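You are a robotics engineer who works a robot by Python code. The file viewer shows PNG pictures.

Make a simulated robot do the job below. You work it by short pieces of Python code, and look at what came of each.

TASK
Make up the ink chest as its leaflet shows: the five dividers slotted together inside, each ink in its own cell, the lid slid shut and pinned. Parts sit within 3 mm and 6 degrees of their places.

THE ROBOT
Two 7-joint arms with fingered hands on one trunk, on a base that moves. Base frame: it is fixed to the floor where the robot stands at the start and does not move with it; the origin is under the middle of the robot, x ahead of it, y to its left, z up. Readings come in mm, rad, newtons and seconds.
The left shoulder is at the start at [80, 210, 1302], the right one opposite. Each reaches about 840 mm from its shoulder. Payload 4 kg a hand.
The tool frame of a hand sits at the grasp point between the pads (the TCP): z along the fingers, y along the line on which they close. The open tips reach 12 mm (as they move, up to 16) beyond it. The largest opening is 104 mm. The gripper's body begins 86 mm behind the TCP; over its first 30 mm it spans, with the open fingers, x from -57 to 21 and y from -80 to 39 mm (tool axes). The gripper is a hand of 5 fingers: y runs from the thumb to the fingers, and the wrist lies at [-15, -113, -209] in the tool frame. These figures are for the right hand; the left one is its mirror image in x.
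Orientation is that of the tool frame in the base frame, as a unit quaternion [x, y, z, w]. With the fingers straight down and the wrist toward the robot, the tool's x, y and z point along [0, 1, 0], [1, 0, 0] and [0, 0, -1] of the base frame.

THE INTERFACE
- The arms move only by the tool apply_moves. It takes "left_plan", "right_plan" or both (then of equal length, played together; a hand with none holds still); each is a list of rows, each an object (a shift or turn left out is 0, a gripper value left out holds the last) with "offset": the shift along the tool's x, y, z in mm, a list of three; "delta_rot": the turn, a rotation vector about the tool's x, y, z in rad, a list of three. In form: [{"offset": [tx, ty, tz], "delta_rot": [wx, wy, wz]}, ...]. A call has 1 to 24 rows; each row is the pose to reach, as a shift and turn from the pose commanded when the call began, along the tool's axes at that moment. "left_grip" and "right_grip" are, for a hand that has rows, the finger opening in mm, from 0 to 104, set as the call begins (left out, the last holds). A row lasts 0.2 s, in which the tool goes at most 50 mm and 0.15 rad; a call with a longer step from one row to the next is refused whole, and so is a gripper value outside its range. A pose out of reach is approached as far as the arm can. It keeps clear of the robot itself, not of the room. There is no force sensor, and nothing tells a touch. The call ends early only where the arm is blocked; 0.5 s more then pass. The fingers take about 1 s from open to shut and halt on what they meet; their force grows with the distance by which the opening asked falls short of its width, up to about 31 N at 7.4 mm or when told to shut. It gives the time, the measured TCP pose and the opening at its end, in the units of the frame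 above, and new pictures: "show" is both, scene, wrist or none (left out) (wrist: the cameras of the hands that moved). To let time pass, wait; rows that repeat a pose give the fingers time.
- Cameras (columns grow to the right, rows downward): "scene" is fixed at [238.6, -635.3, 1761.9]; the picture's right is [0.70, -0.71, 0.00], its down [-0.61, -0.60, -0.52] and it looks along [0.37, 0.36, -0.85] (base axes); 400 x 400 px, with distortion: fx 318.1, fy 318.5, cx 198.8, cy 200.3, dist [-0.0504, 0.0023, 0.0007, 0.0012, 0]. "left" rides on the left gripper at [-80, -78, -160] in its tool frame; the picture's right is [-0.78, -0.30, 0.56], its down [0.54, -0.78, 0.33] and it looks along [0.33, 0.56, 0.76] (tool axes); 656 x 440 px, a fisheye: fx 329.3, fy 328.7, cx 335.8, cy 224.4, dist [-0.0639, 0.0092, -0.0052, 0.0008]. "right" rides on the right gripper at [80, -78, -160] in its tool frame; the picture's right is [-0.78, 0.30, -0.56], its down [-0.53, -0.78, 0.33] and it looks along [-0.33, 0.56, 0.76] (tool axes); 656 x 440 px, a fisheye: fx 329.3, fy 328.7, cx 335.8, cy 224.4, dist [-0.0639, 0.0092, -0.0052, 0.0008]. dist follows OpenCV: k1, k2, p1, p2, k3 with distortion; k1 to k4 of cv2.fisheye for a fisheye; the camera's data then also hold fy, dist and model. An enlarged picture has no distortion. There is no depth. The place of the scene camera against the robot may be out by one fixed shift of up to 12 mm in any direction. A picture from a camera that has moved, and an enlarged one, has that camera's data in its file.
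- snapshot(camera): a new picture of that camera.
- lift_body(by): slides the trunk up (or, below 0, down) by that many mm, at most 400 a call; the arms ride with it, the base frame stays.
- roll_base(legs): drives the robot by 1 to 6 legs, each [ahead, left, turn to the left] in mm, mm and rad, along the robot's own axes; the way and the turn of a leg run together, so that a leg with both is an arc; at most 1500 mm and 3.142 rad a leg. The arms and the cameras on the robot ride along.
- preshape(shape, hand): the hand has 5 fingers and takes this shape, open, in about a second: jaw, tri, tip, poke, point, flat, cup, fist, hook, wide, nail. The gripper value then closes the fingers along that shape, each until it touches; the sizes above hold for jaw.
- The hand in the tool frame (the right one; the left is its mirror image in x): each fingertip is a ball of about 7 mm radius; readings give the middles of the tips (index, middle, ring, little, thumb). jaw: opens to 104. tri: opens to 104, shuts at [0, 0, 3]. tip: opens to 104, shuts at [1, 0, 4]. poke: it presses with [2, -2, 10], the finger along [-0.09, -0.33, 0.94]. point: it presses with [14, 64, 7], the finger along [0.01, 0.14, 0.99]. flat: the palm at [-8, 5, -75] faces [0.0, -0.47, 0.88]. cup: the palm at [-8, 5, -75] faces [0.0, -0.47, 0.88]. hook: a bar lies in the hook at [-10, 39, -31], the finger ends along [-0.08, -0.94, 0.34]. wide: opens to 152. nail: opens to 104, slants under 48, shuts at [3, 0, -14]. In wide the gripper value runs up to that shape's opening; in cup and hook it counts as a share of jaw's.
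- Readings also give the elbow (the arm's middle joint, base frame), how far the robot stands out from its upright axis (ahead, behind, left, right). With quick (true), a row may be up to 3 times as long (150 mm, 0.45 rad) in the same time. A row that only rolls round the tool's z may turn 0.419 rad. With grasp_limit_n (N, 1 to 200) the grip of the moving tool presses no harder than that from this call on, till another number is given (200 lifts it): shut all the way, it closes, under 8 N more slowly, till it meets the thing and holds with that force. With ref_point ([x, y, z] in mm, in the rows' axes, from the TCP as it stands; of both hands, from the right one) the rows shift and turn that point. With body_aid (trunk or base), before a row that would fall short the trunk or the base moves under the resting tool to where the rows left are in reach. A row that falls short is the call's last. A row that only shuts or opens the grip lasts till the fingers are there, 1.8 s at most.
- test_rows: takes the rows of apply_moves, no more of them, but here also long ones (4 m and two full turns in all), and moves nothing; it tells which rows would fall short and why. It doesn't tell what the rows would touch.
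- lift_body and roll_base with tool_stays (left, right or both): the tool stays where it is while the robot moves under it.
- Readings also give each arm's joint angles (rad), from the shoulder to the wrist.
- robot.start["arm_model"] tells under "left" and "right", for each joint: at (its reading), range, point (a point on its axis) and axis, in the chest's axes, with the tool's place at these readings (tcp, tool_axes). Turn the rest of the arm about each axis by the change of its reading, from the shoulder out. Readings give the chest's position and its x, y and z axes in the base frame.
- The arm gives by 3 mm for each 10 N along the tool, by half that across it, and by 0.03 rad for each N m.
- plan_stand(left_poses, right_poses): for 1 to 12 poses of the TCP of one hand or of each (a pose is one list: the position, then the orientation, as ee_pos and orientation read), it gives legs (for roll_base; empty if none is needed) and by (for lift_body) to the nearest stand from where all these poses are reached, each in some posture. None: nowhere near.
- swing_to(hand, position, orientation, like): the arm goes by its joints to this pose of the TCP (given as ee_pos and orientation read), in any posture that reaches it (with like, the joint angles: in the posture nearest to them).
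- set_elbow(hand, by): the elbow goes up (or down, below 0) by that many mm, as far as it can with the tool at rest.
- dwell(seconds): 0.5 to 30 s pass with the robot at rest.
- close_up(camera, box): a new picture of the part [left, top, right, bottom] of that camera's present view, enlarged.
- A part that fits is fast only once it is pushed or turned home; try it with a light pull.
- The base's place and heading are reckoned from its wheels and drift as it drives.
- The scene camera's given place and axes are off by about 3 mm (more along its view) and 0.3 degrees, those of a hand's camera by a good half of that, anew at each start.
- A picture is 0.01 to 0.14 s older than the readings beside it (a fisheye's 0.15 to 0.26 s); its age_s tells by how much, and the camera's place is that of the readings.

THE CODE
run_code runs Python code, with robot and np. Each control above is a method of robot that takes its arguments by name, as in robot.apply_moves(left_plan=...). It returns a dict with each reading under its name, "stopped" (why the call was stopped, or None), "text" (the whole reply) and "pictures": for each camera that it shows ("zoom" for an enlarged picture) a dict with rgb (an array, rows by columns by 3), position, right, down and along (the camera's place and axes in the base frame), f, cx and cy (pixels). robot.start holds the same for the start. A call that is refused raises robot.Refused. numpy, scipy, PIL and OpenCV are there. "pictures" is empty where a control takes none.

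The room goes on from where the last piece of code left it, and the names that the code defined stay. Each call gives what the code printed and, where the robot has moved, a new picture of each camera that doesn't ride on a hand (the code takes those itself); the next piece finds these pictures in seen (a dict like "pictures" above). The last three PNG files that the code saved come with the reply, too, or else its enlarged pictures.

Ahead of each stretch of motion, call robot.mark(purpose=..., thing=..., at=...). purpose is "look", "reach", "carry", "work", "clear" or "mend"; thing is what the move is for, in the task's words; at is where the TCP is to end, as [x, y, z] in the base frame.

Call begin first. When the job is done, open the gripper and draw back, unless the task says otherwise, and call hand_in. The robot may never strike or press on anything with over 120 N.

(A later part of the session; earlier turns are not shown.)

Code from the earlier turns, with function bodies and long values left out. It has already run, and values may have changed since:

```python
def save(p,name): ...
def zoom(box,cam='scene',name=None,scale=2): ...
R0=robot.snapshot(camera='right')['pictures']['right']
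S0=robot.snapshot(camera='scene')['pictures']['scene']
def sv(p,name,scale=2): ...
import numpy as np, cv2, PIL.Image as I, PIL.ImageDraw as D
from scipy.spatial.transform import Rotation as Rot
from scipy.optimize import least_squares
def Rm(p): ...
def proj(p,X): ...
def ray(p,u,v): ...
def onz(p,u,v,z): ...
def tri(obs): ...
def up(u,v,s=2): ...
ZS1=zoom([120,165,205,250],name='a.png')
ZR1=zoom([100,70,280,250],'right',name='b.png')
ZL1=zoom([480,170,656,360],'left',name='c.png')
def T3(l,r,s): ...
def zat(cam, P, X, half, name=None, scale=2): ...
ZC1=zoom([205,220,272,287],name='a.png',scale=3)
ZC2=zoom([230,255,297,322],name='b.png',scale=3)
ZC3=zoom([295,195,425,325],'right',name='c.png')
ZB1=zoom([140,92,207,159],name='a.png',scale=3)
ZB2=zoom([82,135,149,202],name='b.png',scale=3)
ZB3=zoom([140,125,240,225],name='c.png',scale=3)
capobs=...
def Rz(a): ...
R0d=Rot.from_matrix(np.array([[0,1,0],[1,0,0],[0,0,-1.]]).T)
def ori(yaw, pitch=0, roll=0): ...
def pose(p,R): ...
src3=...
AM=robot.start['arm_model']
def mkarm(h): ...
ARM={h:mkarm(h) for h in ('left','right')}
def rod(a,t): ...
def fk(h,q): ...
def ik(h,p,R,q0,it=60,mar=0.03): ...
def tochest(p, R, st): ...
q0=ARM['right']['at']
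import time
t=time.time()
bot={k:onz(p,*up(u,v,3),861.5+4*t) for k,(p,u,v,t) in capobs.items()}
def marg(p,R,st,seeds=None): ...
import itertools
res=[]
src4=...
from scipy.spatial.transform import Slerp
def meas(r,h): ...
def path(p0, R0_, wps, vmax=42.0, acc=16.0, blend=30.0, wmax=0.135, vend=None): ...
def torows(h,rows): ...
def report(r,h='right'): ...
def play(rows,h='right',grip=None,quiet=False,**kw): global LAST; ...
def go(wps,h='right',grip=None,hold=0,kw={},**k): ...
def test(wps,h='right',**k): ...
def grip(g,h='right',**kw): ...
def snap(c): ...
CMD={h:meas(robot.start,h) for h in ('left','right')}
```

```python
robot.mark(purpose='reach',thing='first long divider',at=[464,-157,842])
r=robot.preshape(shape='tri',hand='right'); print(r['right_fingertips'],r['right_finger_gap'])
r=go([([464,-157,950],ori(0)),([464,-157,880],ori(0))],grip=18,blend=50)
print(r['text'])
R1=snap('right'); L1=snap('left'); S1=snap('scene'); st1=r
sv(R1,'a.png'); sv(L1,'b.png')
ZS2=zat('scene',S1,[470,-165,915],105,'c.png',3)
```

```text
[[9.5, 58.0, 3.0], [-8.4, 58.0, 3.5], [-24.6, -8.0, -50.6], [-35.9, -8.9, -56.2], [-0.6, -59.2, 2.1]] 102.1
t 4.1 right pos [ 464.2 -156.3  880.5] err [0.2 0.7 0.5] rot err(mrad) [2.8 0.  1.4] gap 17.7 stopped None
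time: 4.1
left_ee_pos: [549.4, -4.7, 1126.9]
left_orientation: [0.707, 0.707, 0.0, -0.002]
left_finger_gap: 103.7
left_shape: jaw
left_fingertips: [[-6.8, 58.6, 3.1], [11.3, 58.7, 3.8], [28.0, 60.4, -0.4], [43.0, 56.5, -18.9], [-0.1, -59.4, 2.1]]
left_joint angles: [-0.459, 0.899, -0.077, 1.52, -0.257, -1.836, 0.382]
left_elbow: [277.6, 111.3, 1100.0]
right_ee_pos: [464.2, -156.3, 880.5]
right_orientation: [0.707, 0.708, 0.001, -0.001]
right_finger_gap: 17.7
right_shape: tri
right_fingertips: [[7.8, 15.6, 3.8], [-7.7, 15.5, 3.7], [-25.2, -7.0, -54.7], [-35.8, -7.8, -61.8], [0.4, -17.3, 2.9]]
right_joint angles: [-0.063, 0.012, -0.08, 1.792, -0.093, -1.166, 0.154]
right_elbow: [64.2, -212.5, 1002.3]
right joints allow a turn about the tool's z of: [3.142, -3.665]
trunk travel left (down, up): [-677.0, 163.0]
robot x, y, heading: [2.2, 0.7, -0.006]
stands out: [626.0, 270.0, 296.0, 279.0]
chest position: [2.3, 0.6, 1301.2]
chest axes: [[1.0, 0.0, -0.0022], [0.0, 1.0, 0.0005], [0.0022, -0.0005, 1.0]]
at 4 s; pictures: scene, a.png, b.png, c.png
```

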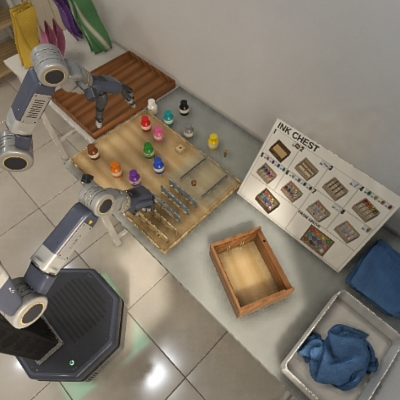

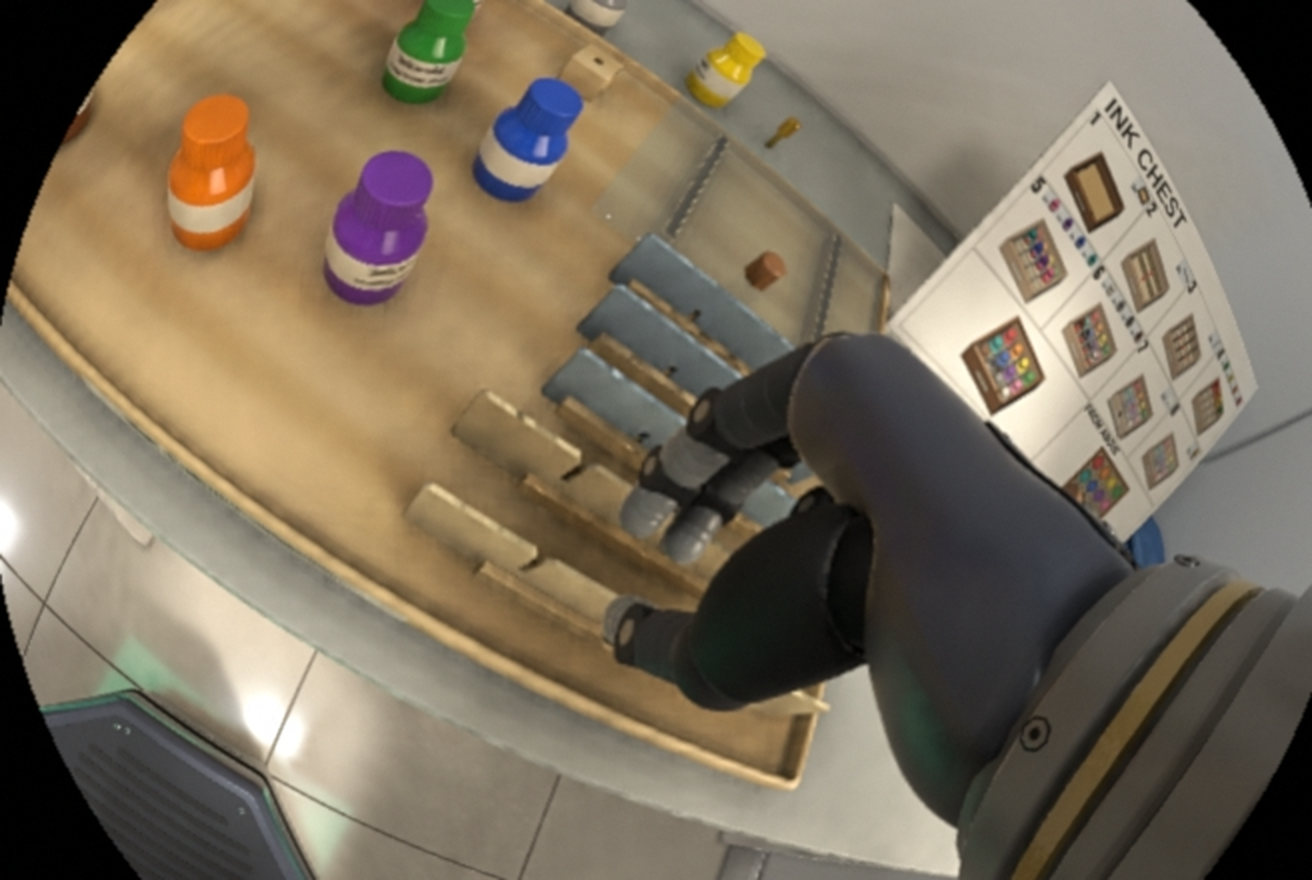

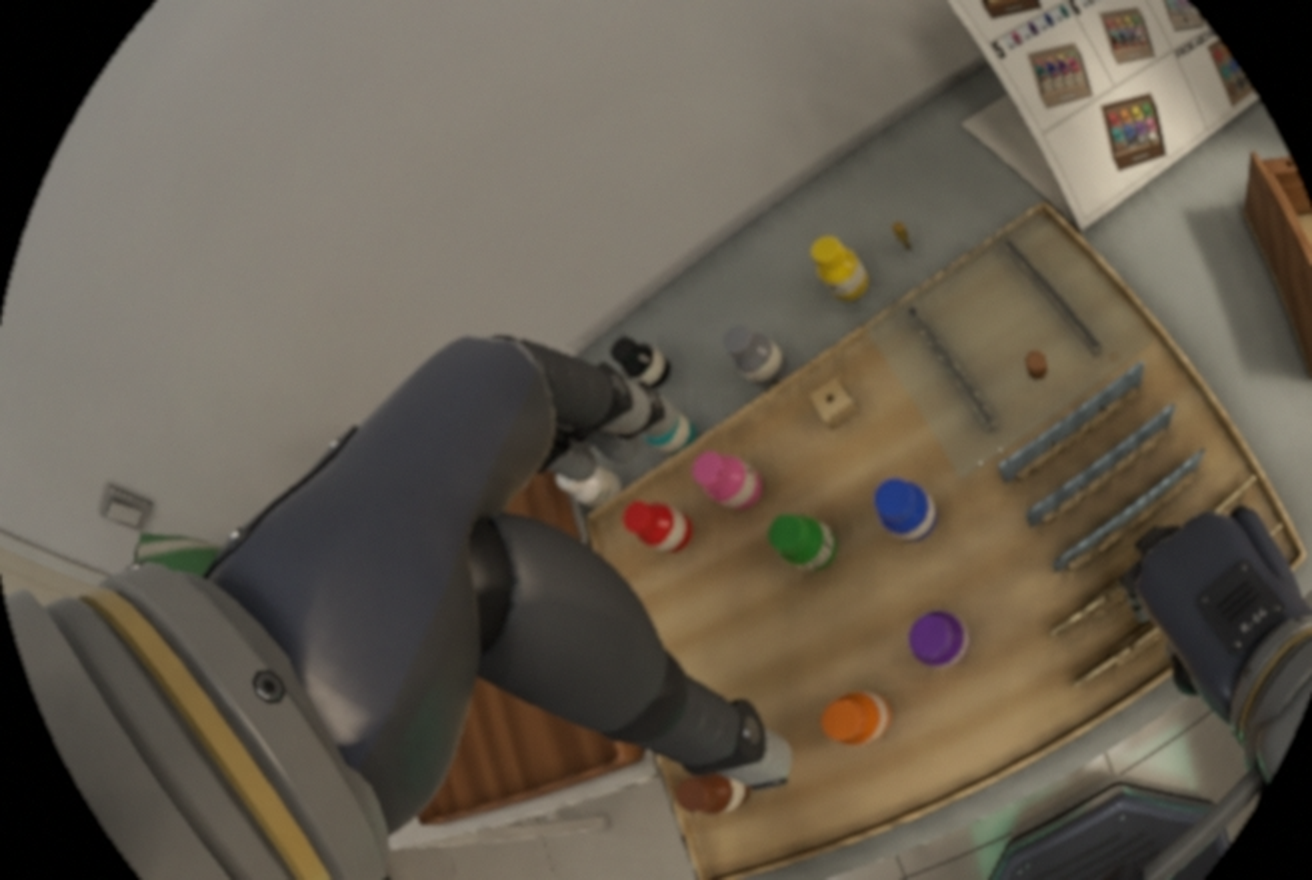

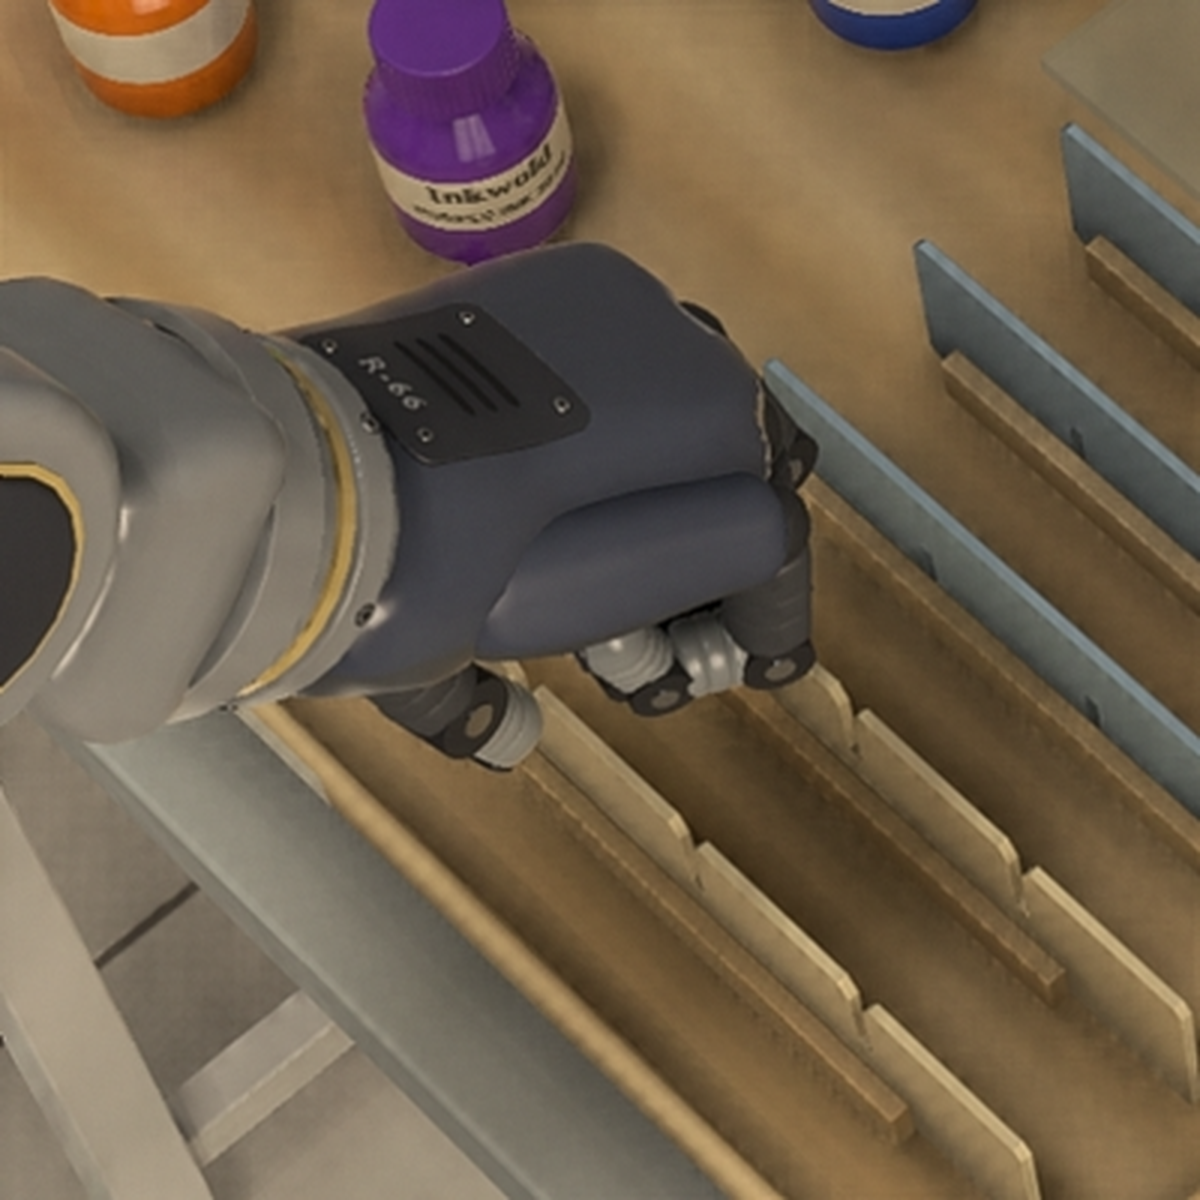

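```python
ZR2=zoom([195,170,425,400],'right',name='a.png')
ZR2b=zoom([230,10,450,230],'right',name='b.png')
ZR2c=zoom([295,165,435,335],'right',name='c.png')
for p in (R1,ZR2): print({k:(v if not hasattr(v,'shape') else v.tolist()) for k,v in p.items() if k!='rgb'})
```

```text
{'position': [385.5, -77.2, 1041.8], 'right': [0.2959, -0.7772, 0.5553], 'down': [-0.7777, -0.5336, -0.3325], 'along': [0.5547, -0.3334, -0.7623], 'f': 329.3, 'cx': 335.8, 'cy': 224.4, 'fy': 328.7, 'dist': [-0.0639, 0.0092, -0.0052, 0.0008], 'model': 'fisheye', 'age_s': 0.187}
{'position': [385.5, -77.2, 1041.8], 'right': [0.2959, -0.7772, 0.5553], 'down': [-0.7777, -0.5336, -0.3325], 'along': [0.5547, -0.3334, -0.7623], 'f': 771.6, 'cx': 410.4, 'cy': 141.2, 'age_s': 0.187}
at 4 s; pictures: a.png, b.png, c.png
```

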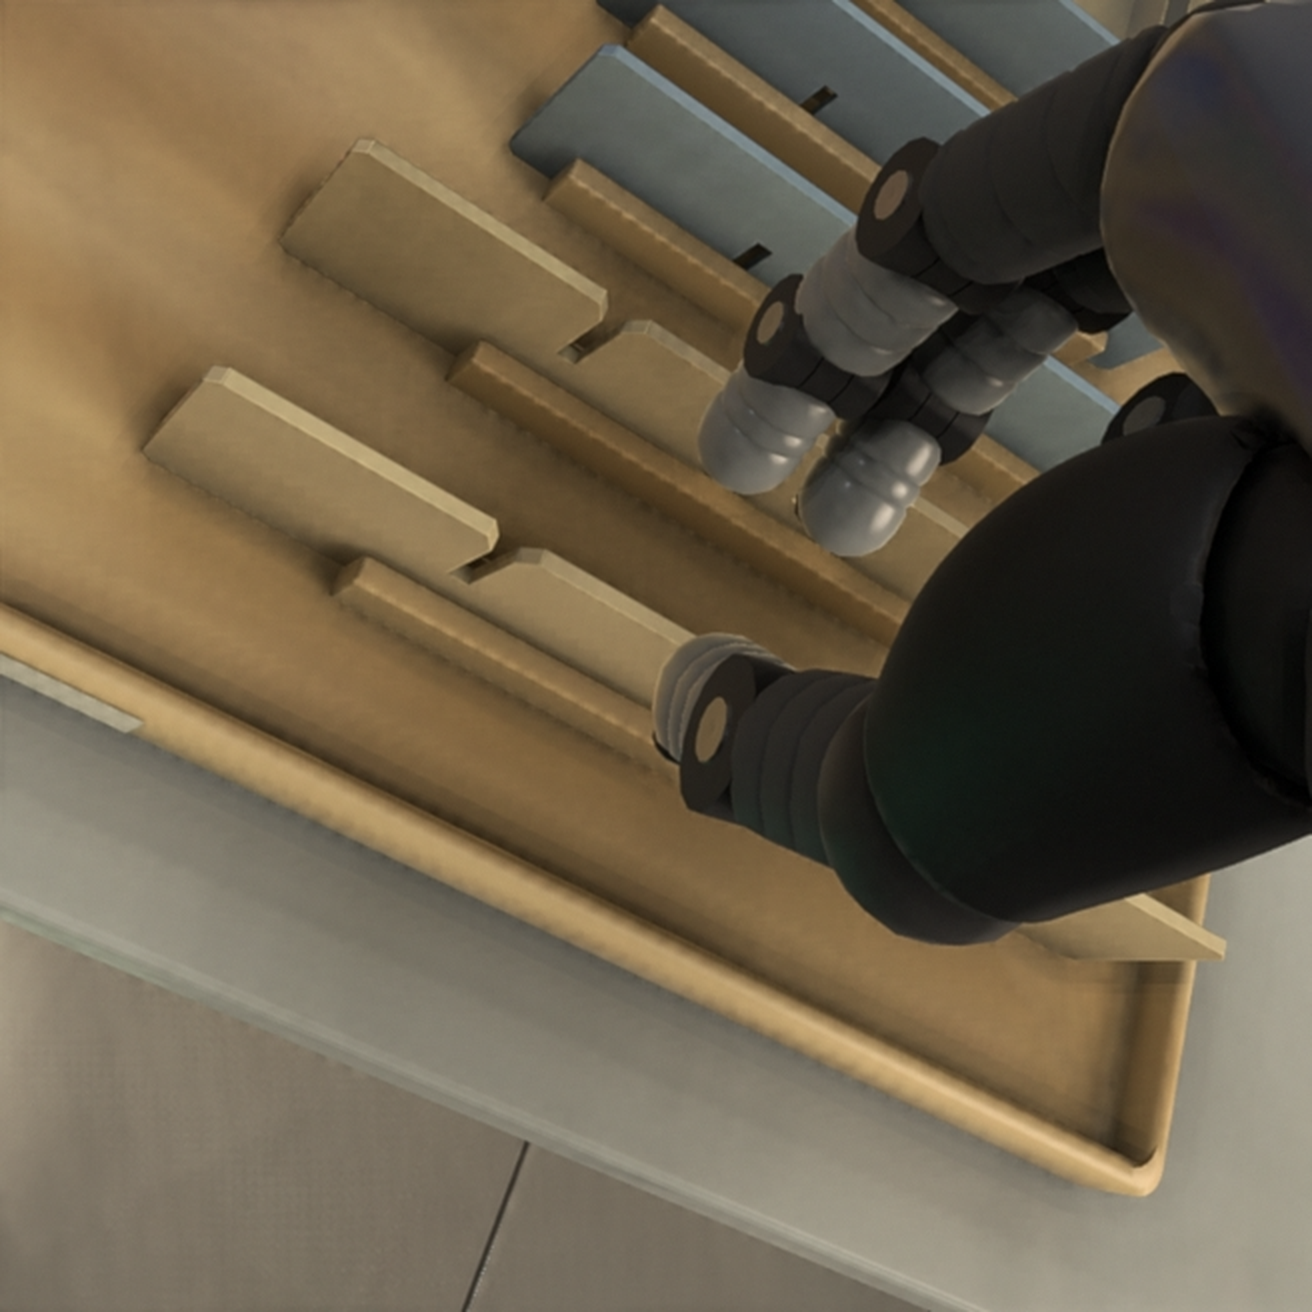

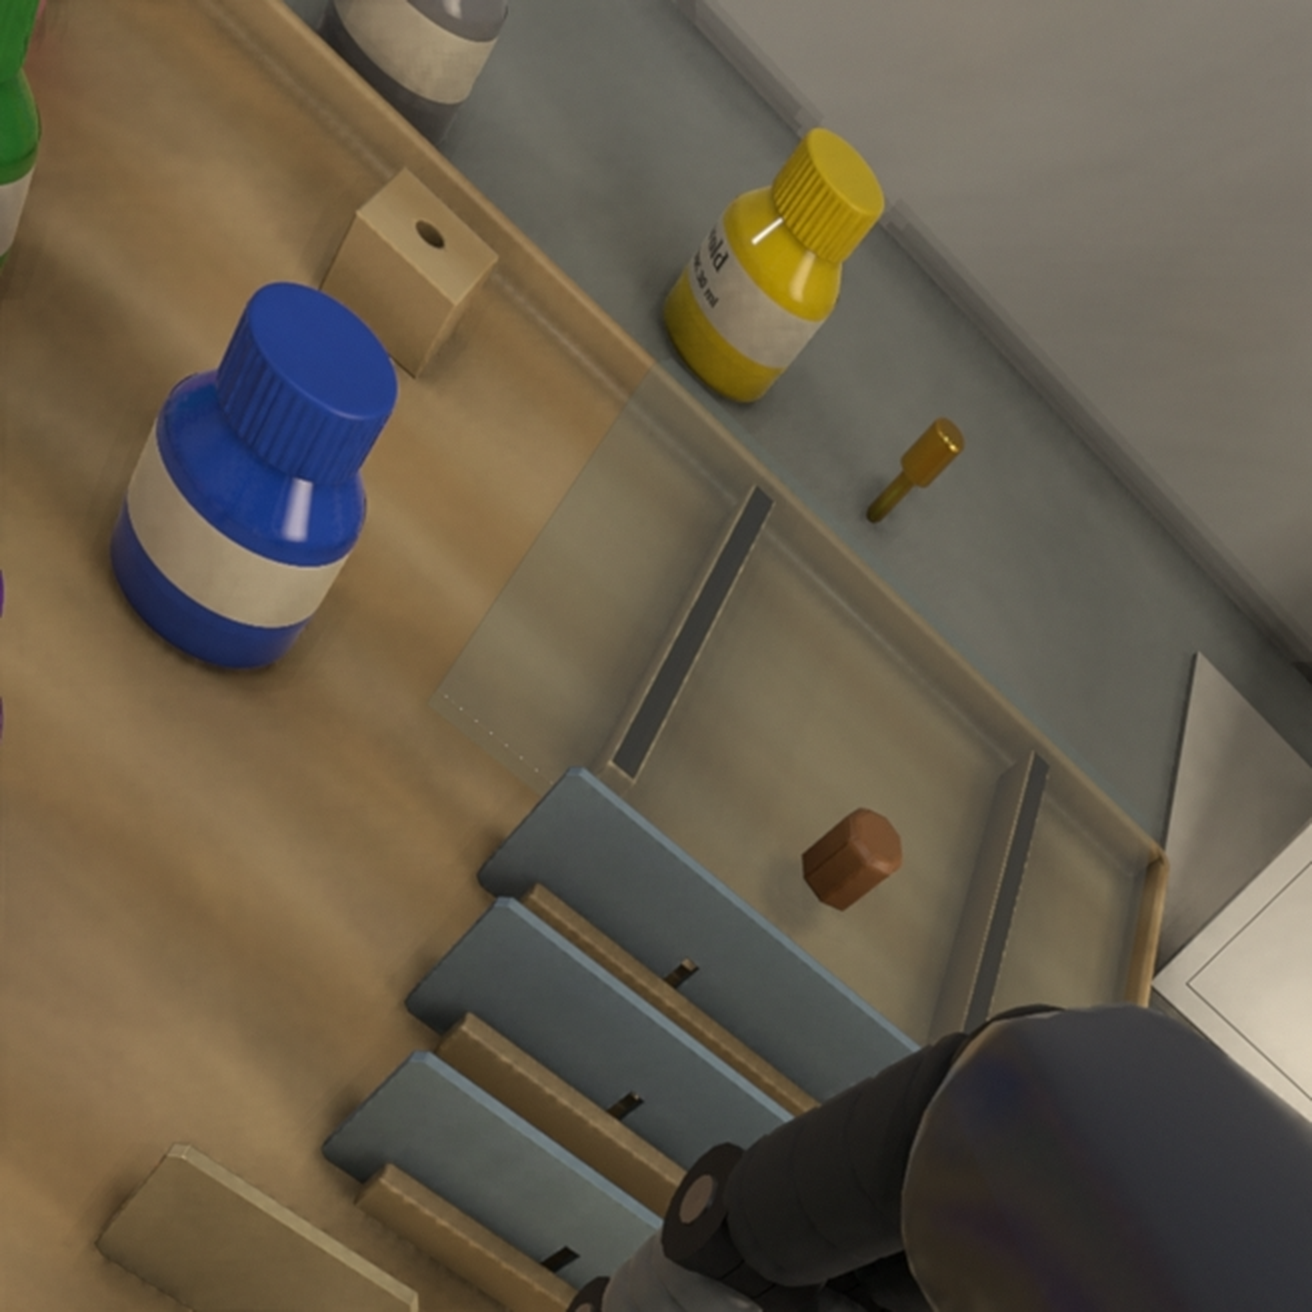

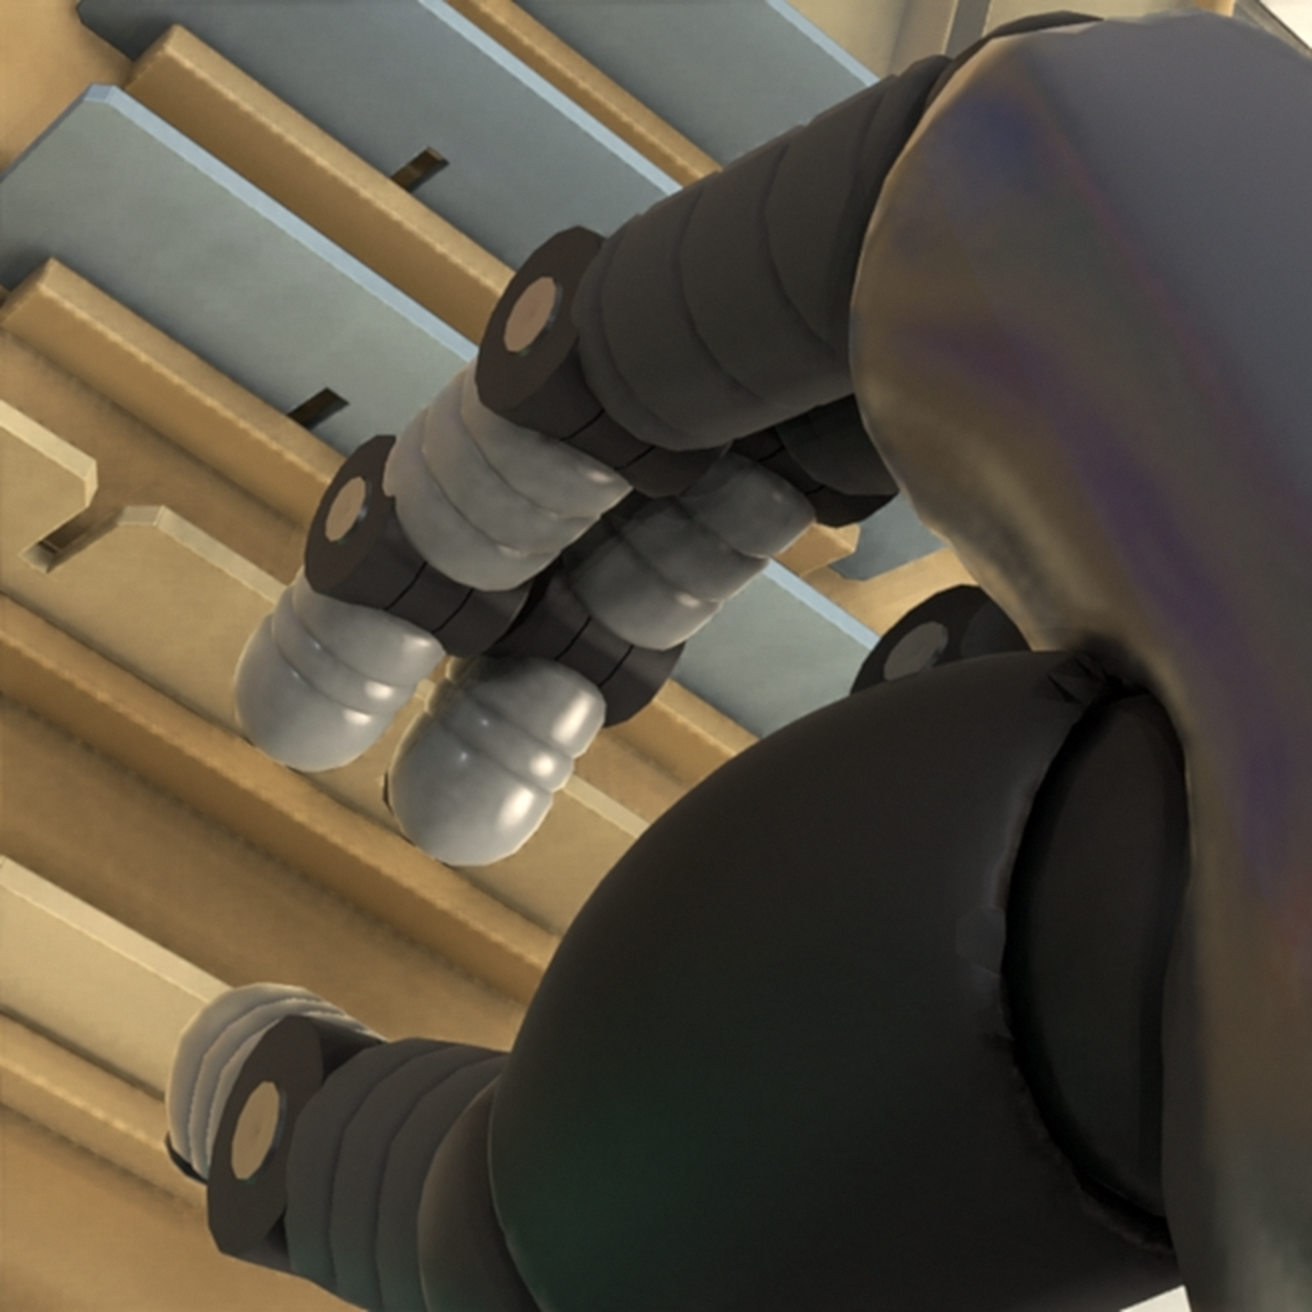

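```python
src5='''
OBS=[]   # (point name, camera, pose id, picture, u, v, sigma px)
TOOLOBS=[]  # (tool-frame point, picture, hand pose, u, v, sigma mm)
CAL={'scene':np.zeros(6),'right':np.zeros(6),'left':np.zeros(6)}; PN={}
def pid(p): return tuple(np.round(p['position'],1))
def addobs(cam,p,s,d,sig=1.0):
    for k,(u,v) in d.items(): OBS.append((k,cam,pid(p) if cam!='scene' else None,p,*up(u,v,s),sig))
def corr(p,cam,cal=None,pn=None):
    c=(CAL[cam] if cal is None else cal).copy()
    if cam!='scene':
        n=PN.get(pid(p)) if pn is None else pn
        if n is not None: c=c+n
    M=Rm(p); u_,_,vt=np.linalg.svd(M); M=u_@vt; M2=Rot.from_rotvec(c[:3]/1000).as_matrix()@M
    q=dict(p); q['right'],q['down'],q['along']=M2; q['position']=p['position']+c[3:]@M
    return q
def BA(priors={},verbose=True):
    global PTS
    names=sorted({o[0] for o in OBS if sum(1 for x in OBS if x[0]==o[0])>1}); ob=[o for o in OBS if o[0] in names]
    ids=sorted({o[2] for o in ob if o[2] is not None}); cams=['scene','right','left']
    X0=np.array([tri([(corr(o[3],o[1]),o[4],o[5]) for o in ob if o[0]==n])[0] for n in names])
    x0=np.r_[np.concatenate([CAL[c] for c in cams]),np.zeros(6*len(ids)),X0.ravel()]
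    pi=np.array([names.index(o[0]) for o in ob]); ci=np.array([cams.index(o[1]) for o in ob]); ii=np.array([ids.index(o[2]) if o[2] is not None else len(ids) for o in ob])
    Ms=np.array([Rm(o[3]) for o in ob]); Ps=np.array([o[3]['position'] for o in ob]); dc=np.array([Rm(o[3])@ray(o[3],o[4],o[5]) for o in ob]); sg=np.array([o[6]/o[3]['f'] for o in ob])
    def res(x,det=False):
        C=x[:18].reshape(3,6); N=np.r_[x[18:18+6*len(ids)].reshape(-1,6),np.zeros((1,6))]; X=x[18+6*len(ids):].reshape(-1,3)
        c=C[ci]+N[ii]; v=np.einsum('nij,nj->ni',Ms,X[pi]-Ps)-c[:,3:]; v=Rot.from_rotvec(c[:,:3]/1000).apply(v); dist=np.linalg.norm(v,axis=1); e=v/dist[:,None]-dc
        if det: return np.linalg.norm(e,axis=1)*dist
        r=[(e/sg[:,None]).ravel(),C[0]/[5,5,5,7,7,7],C[1]/[3,3,3,2,2,2],C[2]/[3,3,3,2,2,2],(N[:-1]/[1.5,1.5,1.5,.6,.6,.6]).ravel()]
        for Xt,p,hp,u,v_,s in TOOLOBS:
            q=corr(p,'right',C[1],np.zeros(6)); W=hp[0]+hp[1].apply(Xt); r.append(np.cross(W-q['position'],ray(q,u,v_))/s)
        for f in priors.values(): r.append(np.atleast_1d(f(dict(zip(names,X)))))
        return np.concatenate(r)
    s=least_squares(res,x0,loss='soft_l1',f_scale=2.5); x=s.x
    for i,c in enumerate(cams): CAL[c]=x[6*i:6*i+6]
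    for i,k in enumerate(ids): PN[k]=x[18+6*i:24+6*i]
    PTS=dict(zip(names,x[18+6*len(ids):].reshape(-1,3))); e=res(x,True)
    if verbose:
        print('cal',CAL['scene'],CAL['right']); print('pose noise',[PN[k] for k in ids][-3:])
        for n in names: print(n,PTS[n],np.round(e[pi==names.index(n)],1))
    return PTS
'''
open('h.py','a').write(src5); exec(src5)
addobs('scene',ZB3,3,{'hole':(485,274),'pintop':(1026,314),'blue':(215,423),'yellow':(882,137),'knob':(647,679)},.5)
addobs('scene',ZB1,3,{'hole':(725,996)},.5)
addobs('scene',ZB2,3,{'purple':(917,674)},.5)
addobs('scene',ZS1,2,{'b3L':(467,128),'b2L':(387,190),'b1L':(306,256),'l2L':(179,283),'l1L':(92,349),'b3R':(728,345),'b2R':(650,417),'b1R':(568,488)},.7)
addobs('scene',ZS2,3,{'b3L':(1072,124),'b2L':(923,241),'b1L':(775,360),'l1R':(1023,1148),'l2R':(1182,1008)},.7)
addobs('scene',ZC1,3,{'At':(90,433),'Ab':(76,617)},.7)
addobs('right',ZC3,2,{'At':(413,287),'Ab':(123,460)},1)
addobs('right',ZR1,2,{'pintop':(1289,154),'blue':(587,50),'purple':(205,149),'knob':(1106,420),'b3L':(816,346),'b2L':(728,420),'b1L':(632,501),'l2L':(423,529),'l1L':(290,632),'l1R':(1043,1085),'l2R':(1114,975),'b3R':(1225,654),'b2R':(1169,735),'b1R':(1106,825)},1)
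addobs('right',ZR2b,2,{'hole':(430,234),'pintop':(949,435),'blue':(323,351),'yellow':(845,175),'knob':(876,838),'b3L':(582,769),'b2L':(510,899),'b1L':(426,1052)},1)
addobs('right',ZR2,2,{'b1L':(616,47),'l2L':(367,146),'l1L':(221,373),'l1R':(1222,945)},1)
hp=meas(st1,'right')
for t,uv in zip(st1['right_fingertips'][:2],[(312,695),(467,787)]):
    print(proj(ZR2c,hp[0]+hp[1].apply(t))*2+.5,uv); TOOLOBS.append((np.array(t),ZR2c,hp,*up(*uv),0.7))
BA();
print(hp[1].inv().apply(R1['position']-hp[0]), hp[1].inv().apply(Rm(R1))*100)
h0=meas(robot.start,'right');print(h0[1].inv().apply(R0['position']-h0[0]), h0[1].inv().apply(Rm(R0))*100)
```

```text
[325.4 677. ] (312, 695)
[464.9 766. ] (467, 787)
cal [ 0.4  1.2 -1.3  1.7  3.6  1.5] [-0.4 -0.2  1.8  0.4 -1.5  0.3]
pose noise [array([ 0.9,  0.1, -0.1, -0.1,  0.2, -0.1]), array([-0.8, -0.2,  0.5,  0.1, -0.2,  0.1])]
Ab [ 529.  -396.6  805.7] [0.2 0.1]
At [ 529.1 -396.8  887.9] [0.1 0. ]
b1L [ 544.4 -113.4  848. ] [0.4 0.2 0.4 0.3 0.1]
b1R [ 545.1 -249.7  845.8] [0.1 0.1]
b2L [ 583.7 -113.4  848.4] [0.1 0.2 0.4 0.2]
b2R [ 585.  -249.9  845.9] [0. 0.]
b3L [ 623.7 -113.8  848.3] [0.3 0.2 0.2 0.1]
b3R [ 624.7 -249.3  846.6] [0.4 0.7]
blue [639.7 -37.  869.2] [0.1 0.3 0. ]
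hole [757.3 -27.6 830.7] [0.2 0.1 0. ]
knob [ 676.  -181.2  844.2] [0.2 1.  0.2]
l1L [464.4 -89.  847.6] [0.4 0.6 0.1]
l1R [ 464.3 -273.4  847.1] [0.3 0.6 0.1]
l2L [504.4 -89.2 847.1] [0.2 0.5 0.1]
l2R [ 503.4 -273.8  847.9] [0.1 0.3]
pintop [ 860.5 -164.9  837.6] [0.  0.6 0.3]
purple [543.6 -16.1 868.8] [0.  0.1]
yellow [865.  -97.7 863.2] [0.1 0.2]
[  79.7  -78.6 -161.1] [[-77.6  29.5 -55.7]
 [-53.3 -77.8  33.1]
 [-33.6  55.4  76.1]]
[  79.9  -77.5 -161.1] [[-77.8  29.5 -55.5]
 [-53.4 -77.7  33.4]
 [-33.3  55.6  76.2]]
at 4 s; pictures: none, as the robot has not moved
```

```python
def intool(p,hp,u,v,x,s=2,cam='right'):
    q=corr(p,cam); o=hp[1].inv().apply(q['position']-hp[0]); d=hp[1].inv().apply(ray(q,*up(u,v,s))); return o+d*(x-o[0])/d[0]
for nm,uv,xs in [('tip',(312,695),(7.8,)),('DIP',(345,509),(15,16.5,18)),('PIP',(530,314),(16,17.5,19)),('thumbIP',(256,1130),(8,10,12)),('ring PIP',(915,652),(-17,-15))]:
    print(nm,[intool(ZR2c,hp,*uv,x) for x in xs])
for nm,uv,xs in [('thumbIP-',(480,720),(-8,-10,-12)),('little PIP',(780,668),(-48,-52)),('little DIP',(663,697),(-44,-48))]:
    print(nm,[intool(ZS2,hp,*uv,x,3,'scene') for x in xs])
print('open idx',[intool(ZC3,h0,492,42,x) for x in (14,16)])
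```

```text
tip [array([ 7.8, 16.6,  5.4])]
DIP [array([15. , 28.6, -3.5]), array([16.5, 26.2, -7.1]), array([ 18. ,  23.7, -10.8])]
PIP [array([ 16. ,  38.4, -26.9]), array([ 17.5,  35.7, -30. ]), array([ 19. ,  33. , -33.2])]
thumbIP [array([  8. , -25.8, -13.5]), array([ 10. , -27.2, -17.7]), array([ 12. , -28.6, -21.8])]
ring PIP [array([-17. ,  21.2, -41.6]), array([-15. ,  19.2, -44.1])]
thumbIP- [array([ -8. , -25.1, -21. ]), array([-10. , -25.9, -24.6]), array([-12. , -26.8, -28.3])]
little PIP [array([-48.,  14., -40.]), array([-52. ,  11.7, -47.8])]
little DIP [array([-44. ,  -7.3, -51.9]), array([-48. ,  -9.4, -59.5])]
open idx [array([14. , 56.6, -8.4]), array([ 16. ,  52.6, -13. ])]
at 4 s; pictures: none, as the robot has not moved
```

```python
for x in (-3,0,3):
    c=intool(ZR2,hp,950,815,x); print('thumb MCP',c,np.linalg.norm(c-[80,-78,-160])*65/771)
c1=corr(ZC1,'scene'); c2=corr(ZC2,'scene')
zt=888.0
A=onz(c1,*up(90,433,3),zt);B=onz(c1,*up(989,104,3),zt);C=onz(c2,*up(1154,610,3),zt);Dd=onz(c2,*up(184,1018,3),zt)
C0=(A+B+C+Dd)/4; yaw=np.degrees(np.arctan2(*((B-A)+(C-Dd))[1::-1])); yaw2=np.degrees(np.arctan2(*((B-C)+(A-Dd))[1::-1]))-90; print(C0,yaw,yaw2)
CH=dict(o=np.array([C0[0],C0[1],0.]),yaw=(yaw+yaw2)/2)
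def w2c(X): return Rz(-CH['yaw']).apply(np.asarray(X,float)-CH['o'])
def c2w(X): return Rz(CH['yaw']).apply(np.asarray(X,float))+CH['o']
def onplane(p,u,v,ax,val,s=3):
    o=w2c(p['position']); d=Rz(-CH['yaw']).apply(ray(p,*up(u,v,s))); return o+d*(val-o[ax])/d[ax]
print([w2c(x) for x in (A,B,C,Dd)])
print('Ab',onplane(c1,76,617,1,104.8),'Db',onplane(c2,126,1127,1,-104.8),'Cb',onplane(c2,1034,749,1,-104.8))
for nm,p,uv,z in [('backwall inner top L',c1,(146,457),zt),('wall-lip seam',c1,(104,467),zt),('lip end in',c1,(883,207),zt),('lip end out',c1,(872,189),zt),('side in front',c1,(1005,136),zt),('lipR end in',c2,(974,610),zt),('lipR back in',c2,(197,931),zt),
  ('floor BL',c1,(228,613),811),('floor FL',c1,(869,374),811),('floor F',c2,(880,638),811),
  ('g1a',c1,(386,576),811),('g1b',c1,(423,561),811),('g2a',c1,(628,484),811),('g2b',c1,(664,469),811)]:
    print(nm,onplane(p,*uv,2,z))
print('front top outer',onplane(c1,1005,189,0,83.4),onplane(c2,1100,568,0,83.4))
for z in (875,877,879): print(z,'front inner',onplane(c1,925,219,2,z),onplane(c2,1010,603,2,z),'hole',onplane(c1,1058,373,2,z),onplane(c1,1037,373,2,z),onplane(c1,1079,373,2,z))
print('guide tops',[onplane(c1,*uv,1,93) for uv in [(390,471),(437,454),(640,379),(688,362)]])
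```

```text
thumb MCP [ -3.  -32.6 -44.1] 12.611736720549542
thumb MCP [  0.  -34.2 -48.4] 12.153283962787926
thumb MCP [  3.  -35.8 -52.6] 11.694833605089636
[ 562.3 -526.3  888. ] -24.09453107499644 -24.178367308318684
[array([-83.2, 104.6, 888. ]), array([ 83.3, 104.6, 888. ]), array([  83.1, -104.4,  888. ]), array([ -83.3, -104.8,  888. ])]
Ab [-83.3 104.8 806. ] Db [ -83.9 -104.8  808. ] Cb [  84.9 -104.8  803. ]
backwall inner top L [-76.2  97.3 888. ]
wall-lip seam [-83.3  98.2 888. ]
lip end in [ 57.7  93.7 888. ]
lip end out [ 57.5  97.4 888. ]
side in front [ 83.1  98.1 888. ]
lipR end in [ 57.1 -94.2 888. ]
lipR back in [-76. -94. 888.]
floor BL [-58.8  93.9 811. ]
floor FL [ 67.5  93.6 811. ]
floor F [ 67.2 -80.2 811. ]
g1a [-29.9  90.  811. ]
g1b [-22.6  90.2 811. ]
g2a [ 17.7  90.2 811. ]
g2b [ 24.9  90.5 811. ]
front top outer [ 83.4  94.  875. ] [ 83.4 -93.6 875.3]
875 front inner [ 68.   93.9 875. ] [ 67.5 -93.2 875. ] hole [ 75.9  60.  875. ] [ 72.6  61.3 875. ] [ 79.2  58.7 875. ]
877 front inner [ 67.3  93.2 877. ] [ 66.8 -93.6 877. ] hole [ 75.2  59.3 877. ] [ 71.9  60.6 877. ] [ 78.5  58.  877. ]
879 front inner [ 66.5  92.5 879. ] [ 66.1 -93.9 879. ] hole [ 74.4  58.6 879. ] [ 71.1  59.9 879. ] [ 77.7  57.3 879. ]
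guide tops [array([-31.2,  93. , 852.8]), array([-22.3,  93. , 852.6]), array([ 16.3,  93. , 852.3]), array([ 25.5,  93. , 851.9])]
at 4 s; pictures: none, as the robot has not moved
```

```python
r=go([([464.5,-157.4,843.5],ori(0))],vmax=20,acc=10)
r=grip(0,kw={}) if False else play([CMD['right']],'right',0,grasp_limit_n=20)
print(r['right_fingertips']); st2=r
ZR3=zoom([195,170,425,400],'right',name='a.png')
ZS3=zat('scene',S1,[470,-181,850],115,'b.png',3)
```

```text
t 5.4 right pos [ 464.9 -155.4  842.8] err [ 0.4  2.  -0.7] rot err(mrad) [2.8 0.  1.4] gap 17.7 stopped None
t 6.5 right pos [ 465.  -155.2  843. ] err [ 0.5  2.2 -0.5] rot err(mrad) [2.8 0.  1.4] gap 0.0 stopped None
[[9.2, 7.3, 3.8], [-9.3, 7.2, 3.6], [-24.9, -7.4, -56.4], [-36.1, -7.7, -62.5], [0.1, -6.4, 3.1]]
at 6 s; pictures: scene, a.png, b.png
```

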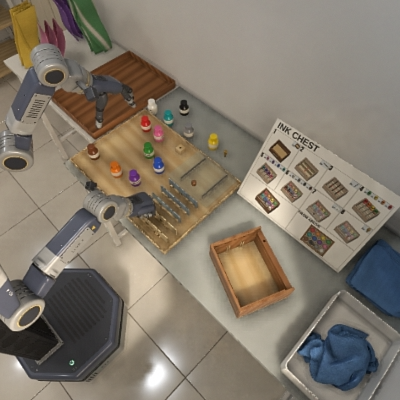

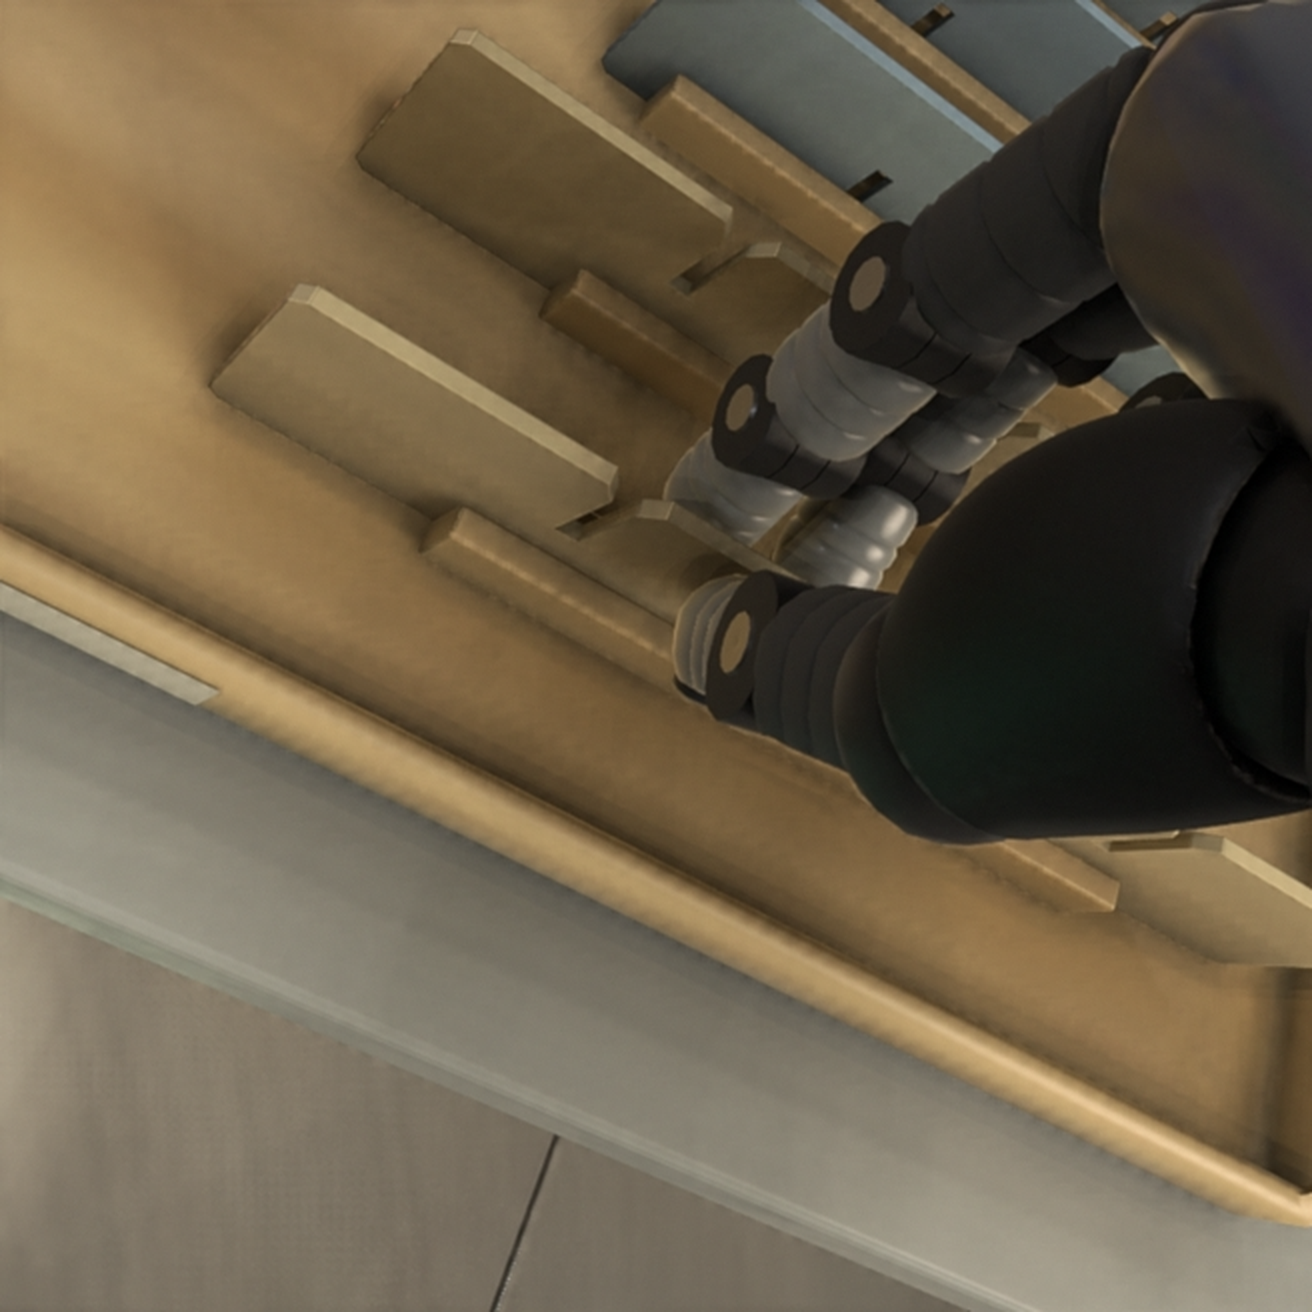

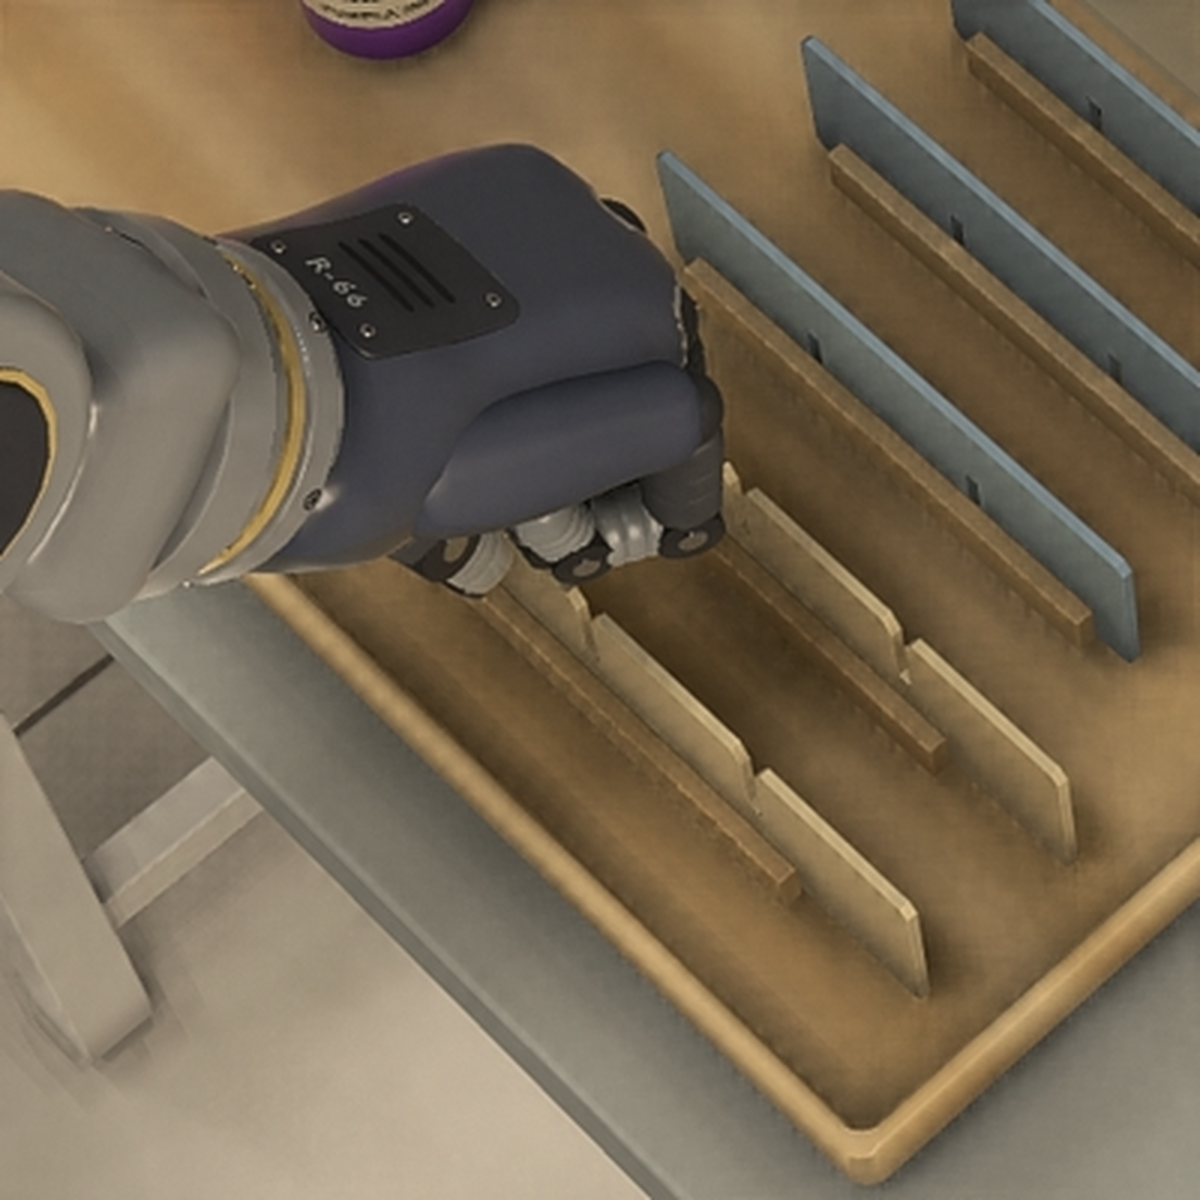

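```python
addobs('right',ZR3,2,{'l2L':(470,35)},1)
tg=c2w([-26.3,25.5,0])
robot.mark(purpose='carry',thing='first long divider',at=[tg[0],tg[1],843])
w=[([464.5,-157.4,945],ori(0)),([tg[0],tg[1],950],ori(CH['yaw'])),([tg[0],tg[1],928],ori(CH['yaw']))]
print(test(w))
r=go(w,blend=[45,20],acc=12); st3=r
print(r['right_joint angles'],r['right_elbow'],r['right_fingertips'])
R3=snap('right'); sv(R3,'a.png')
ZR4=zoom([195,170,425,400],'right',name='b.png')
ZS4=zoom([198,215,303,320],name='c.png',scale=3)
```

```text
every row is in reach
right fingertips at the last pose, as now bent (base frame): [[557.0, -486.0, 924.0], [550.0, -503.0, 924.0], [530.0, -512.0, 985.0], [525.0, -521.0, 991.0], [542.0, -489.0, 925.0]]
t 10.6 right pos [ 547.8 -490.5  927.8] err [-0.9  1.8 -0.2] rot err(mrad) [-3.9  2.3  1. ] gap 0.0 stopped None
[0.452, 0.593, 0.248, 1.255, 0.031, -1.208, -0.286] [219.5, -270.4, 1042.4] [[6.3, 6.1, 4.3], [-8.0, 6.5, 4.3], [-25.2, -5.3, -65.8], [-37.4, -5.4, -70.8], [-2.6, -5.1, 1.8]]
at 11 s; pictures: scene, a.png, b.png, c.png
```

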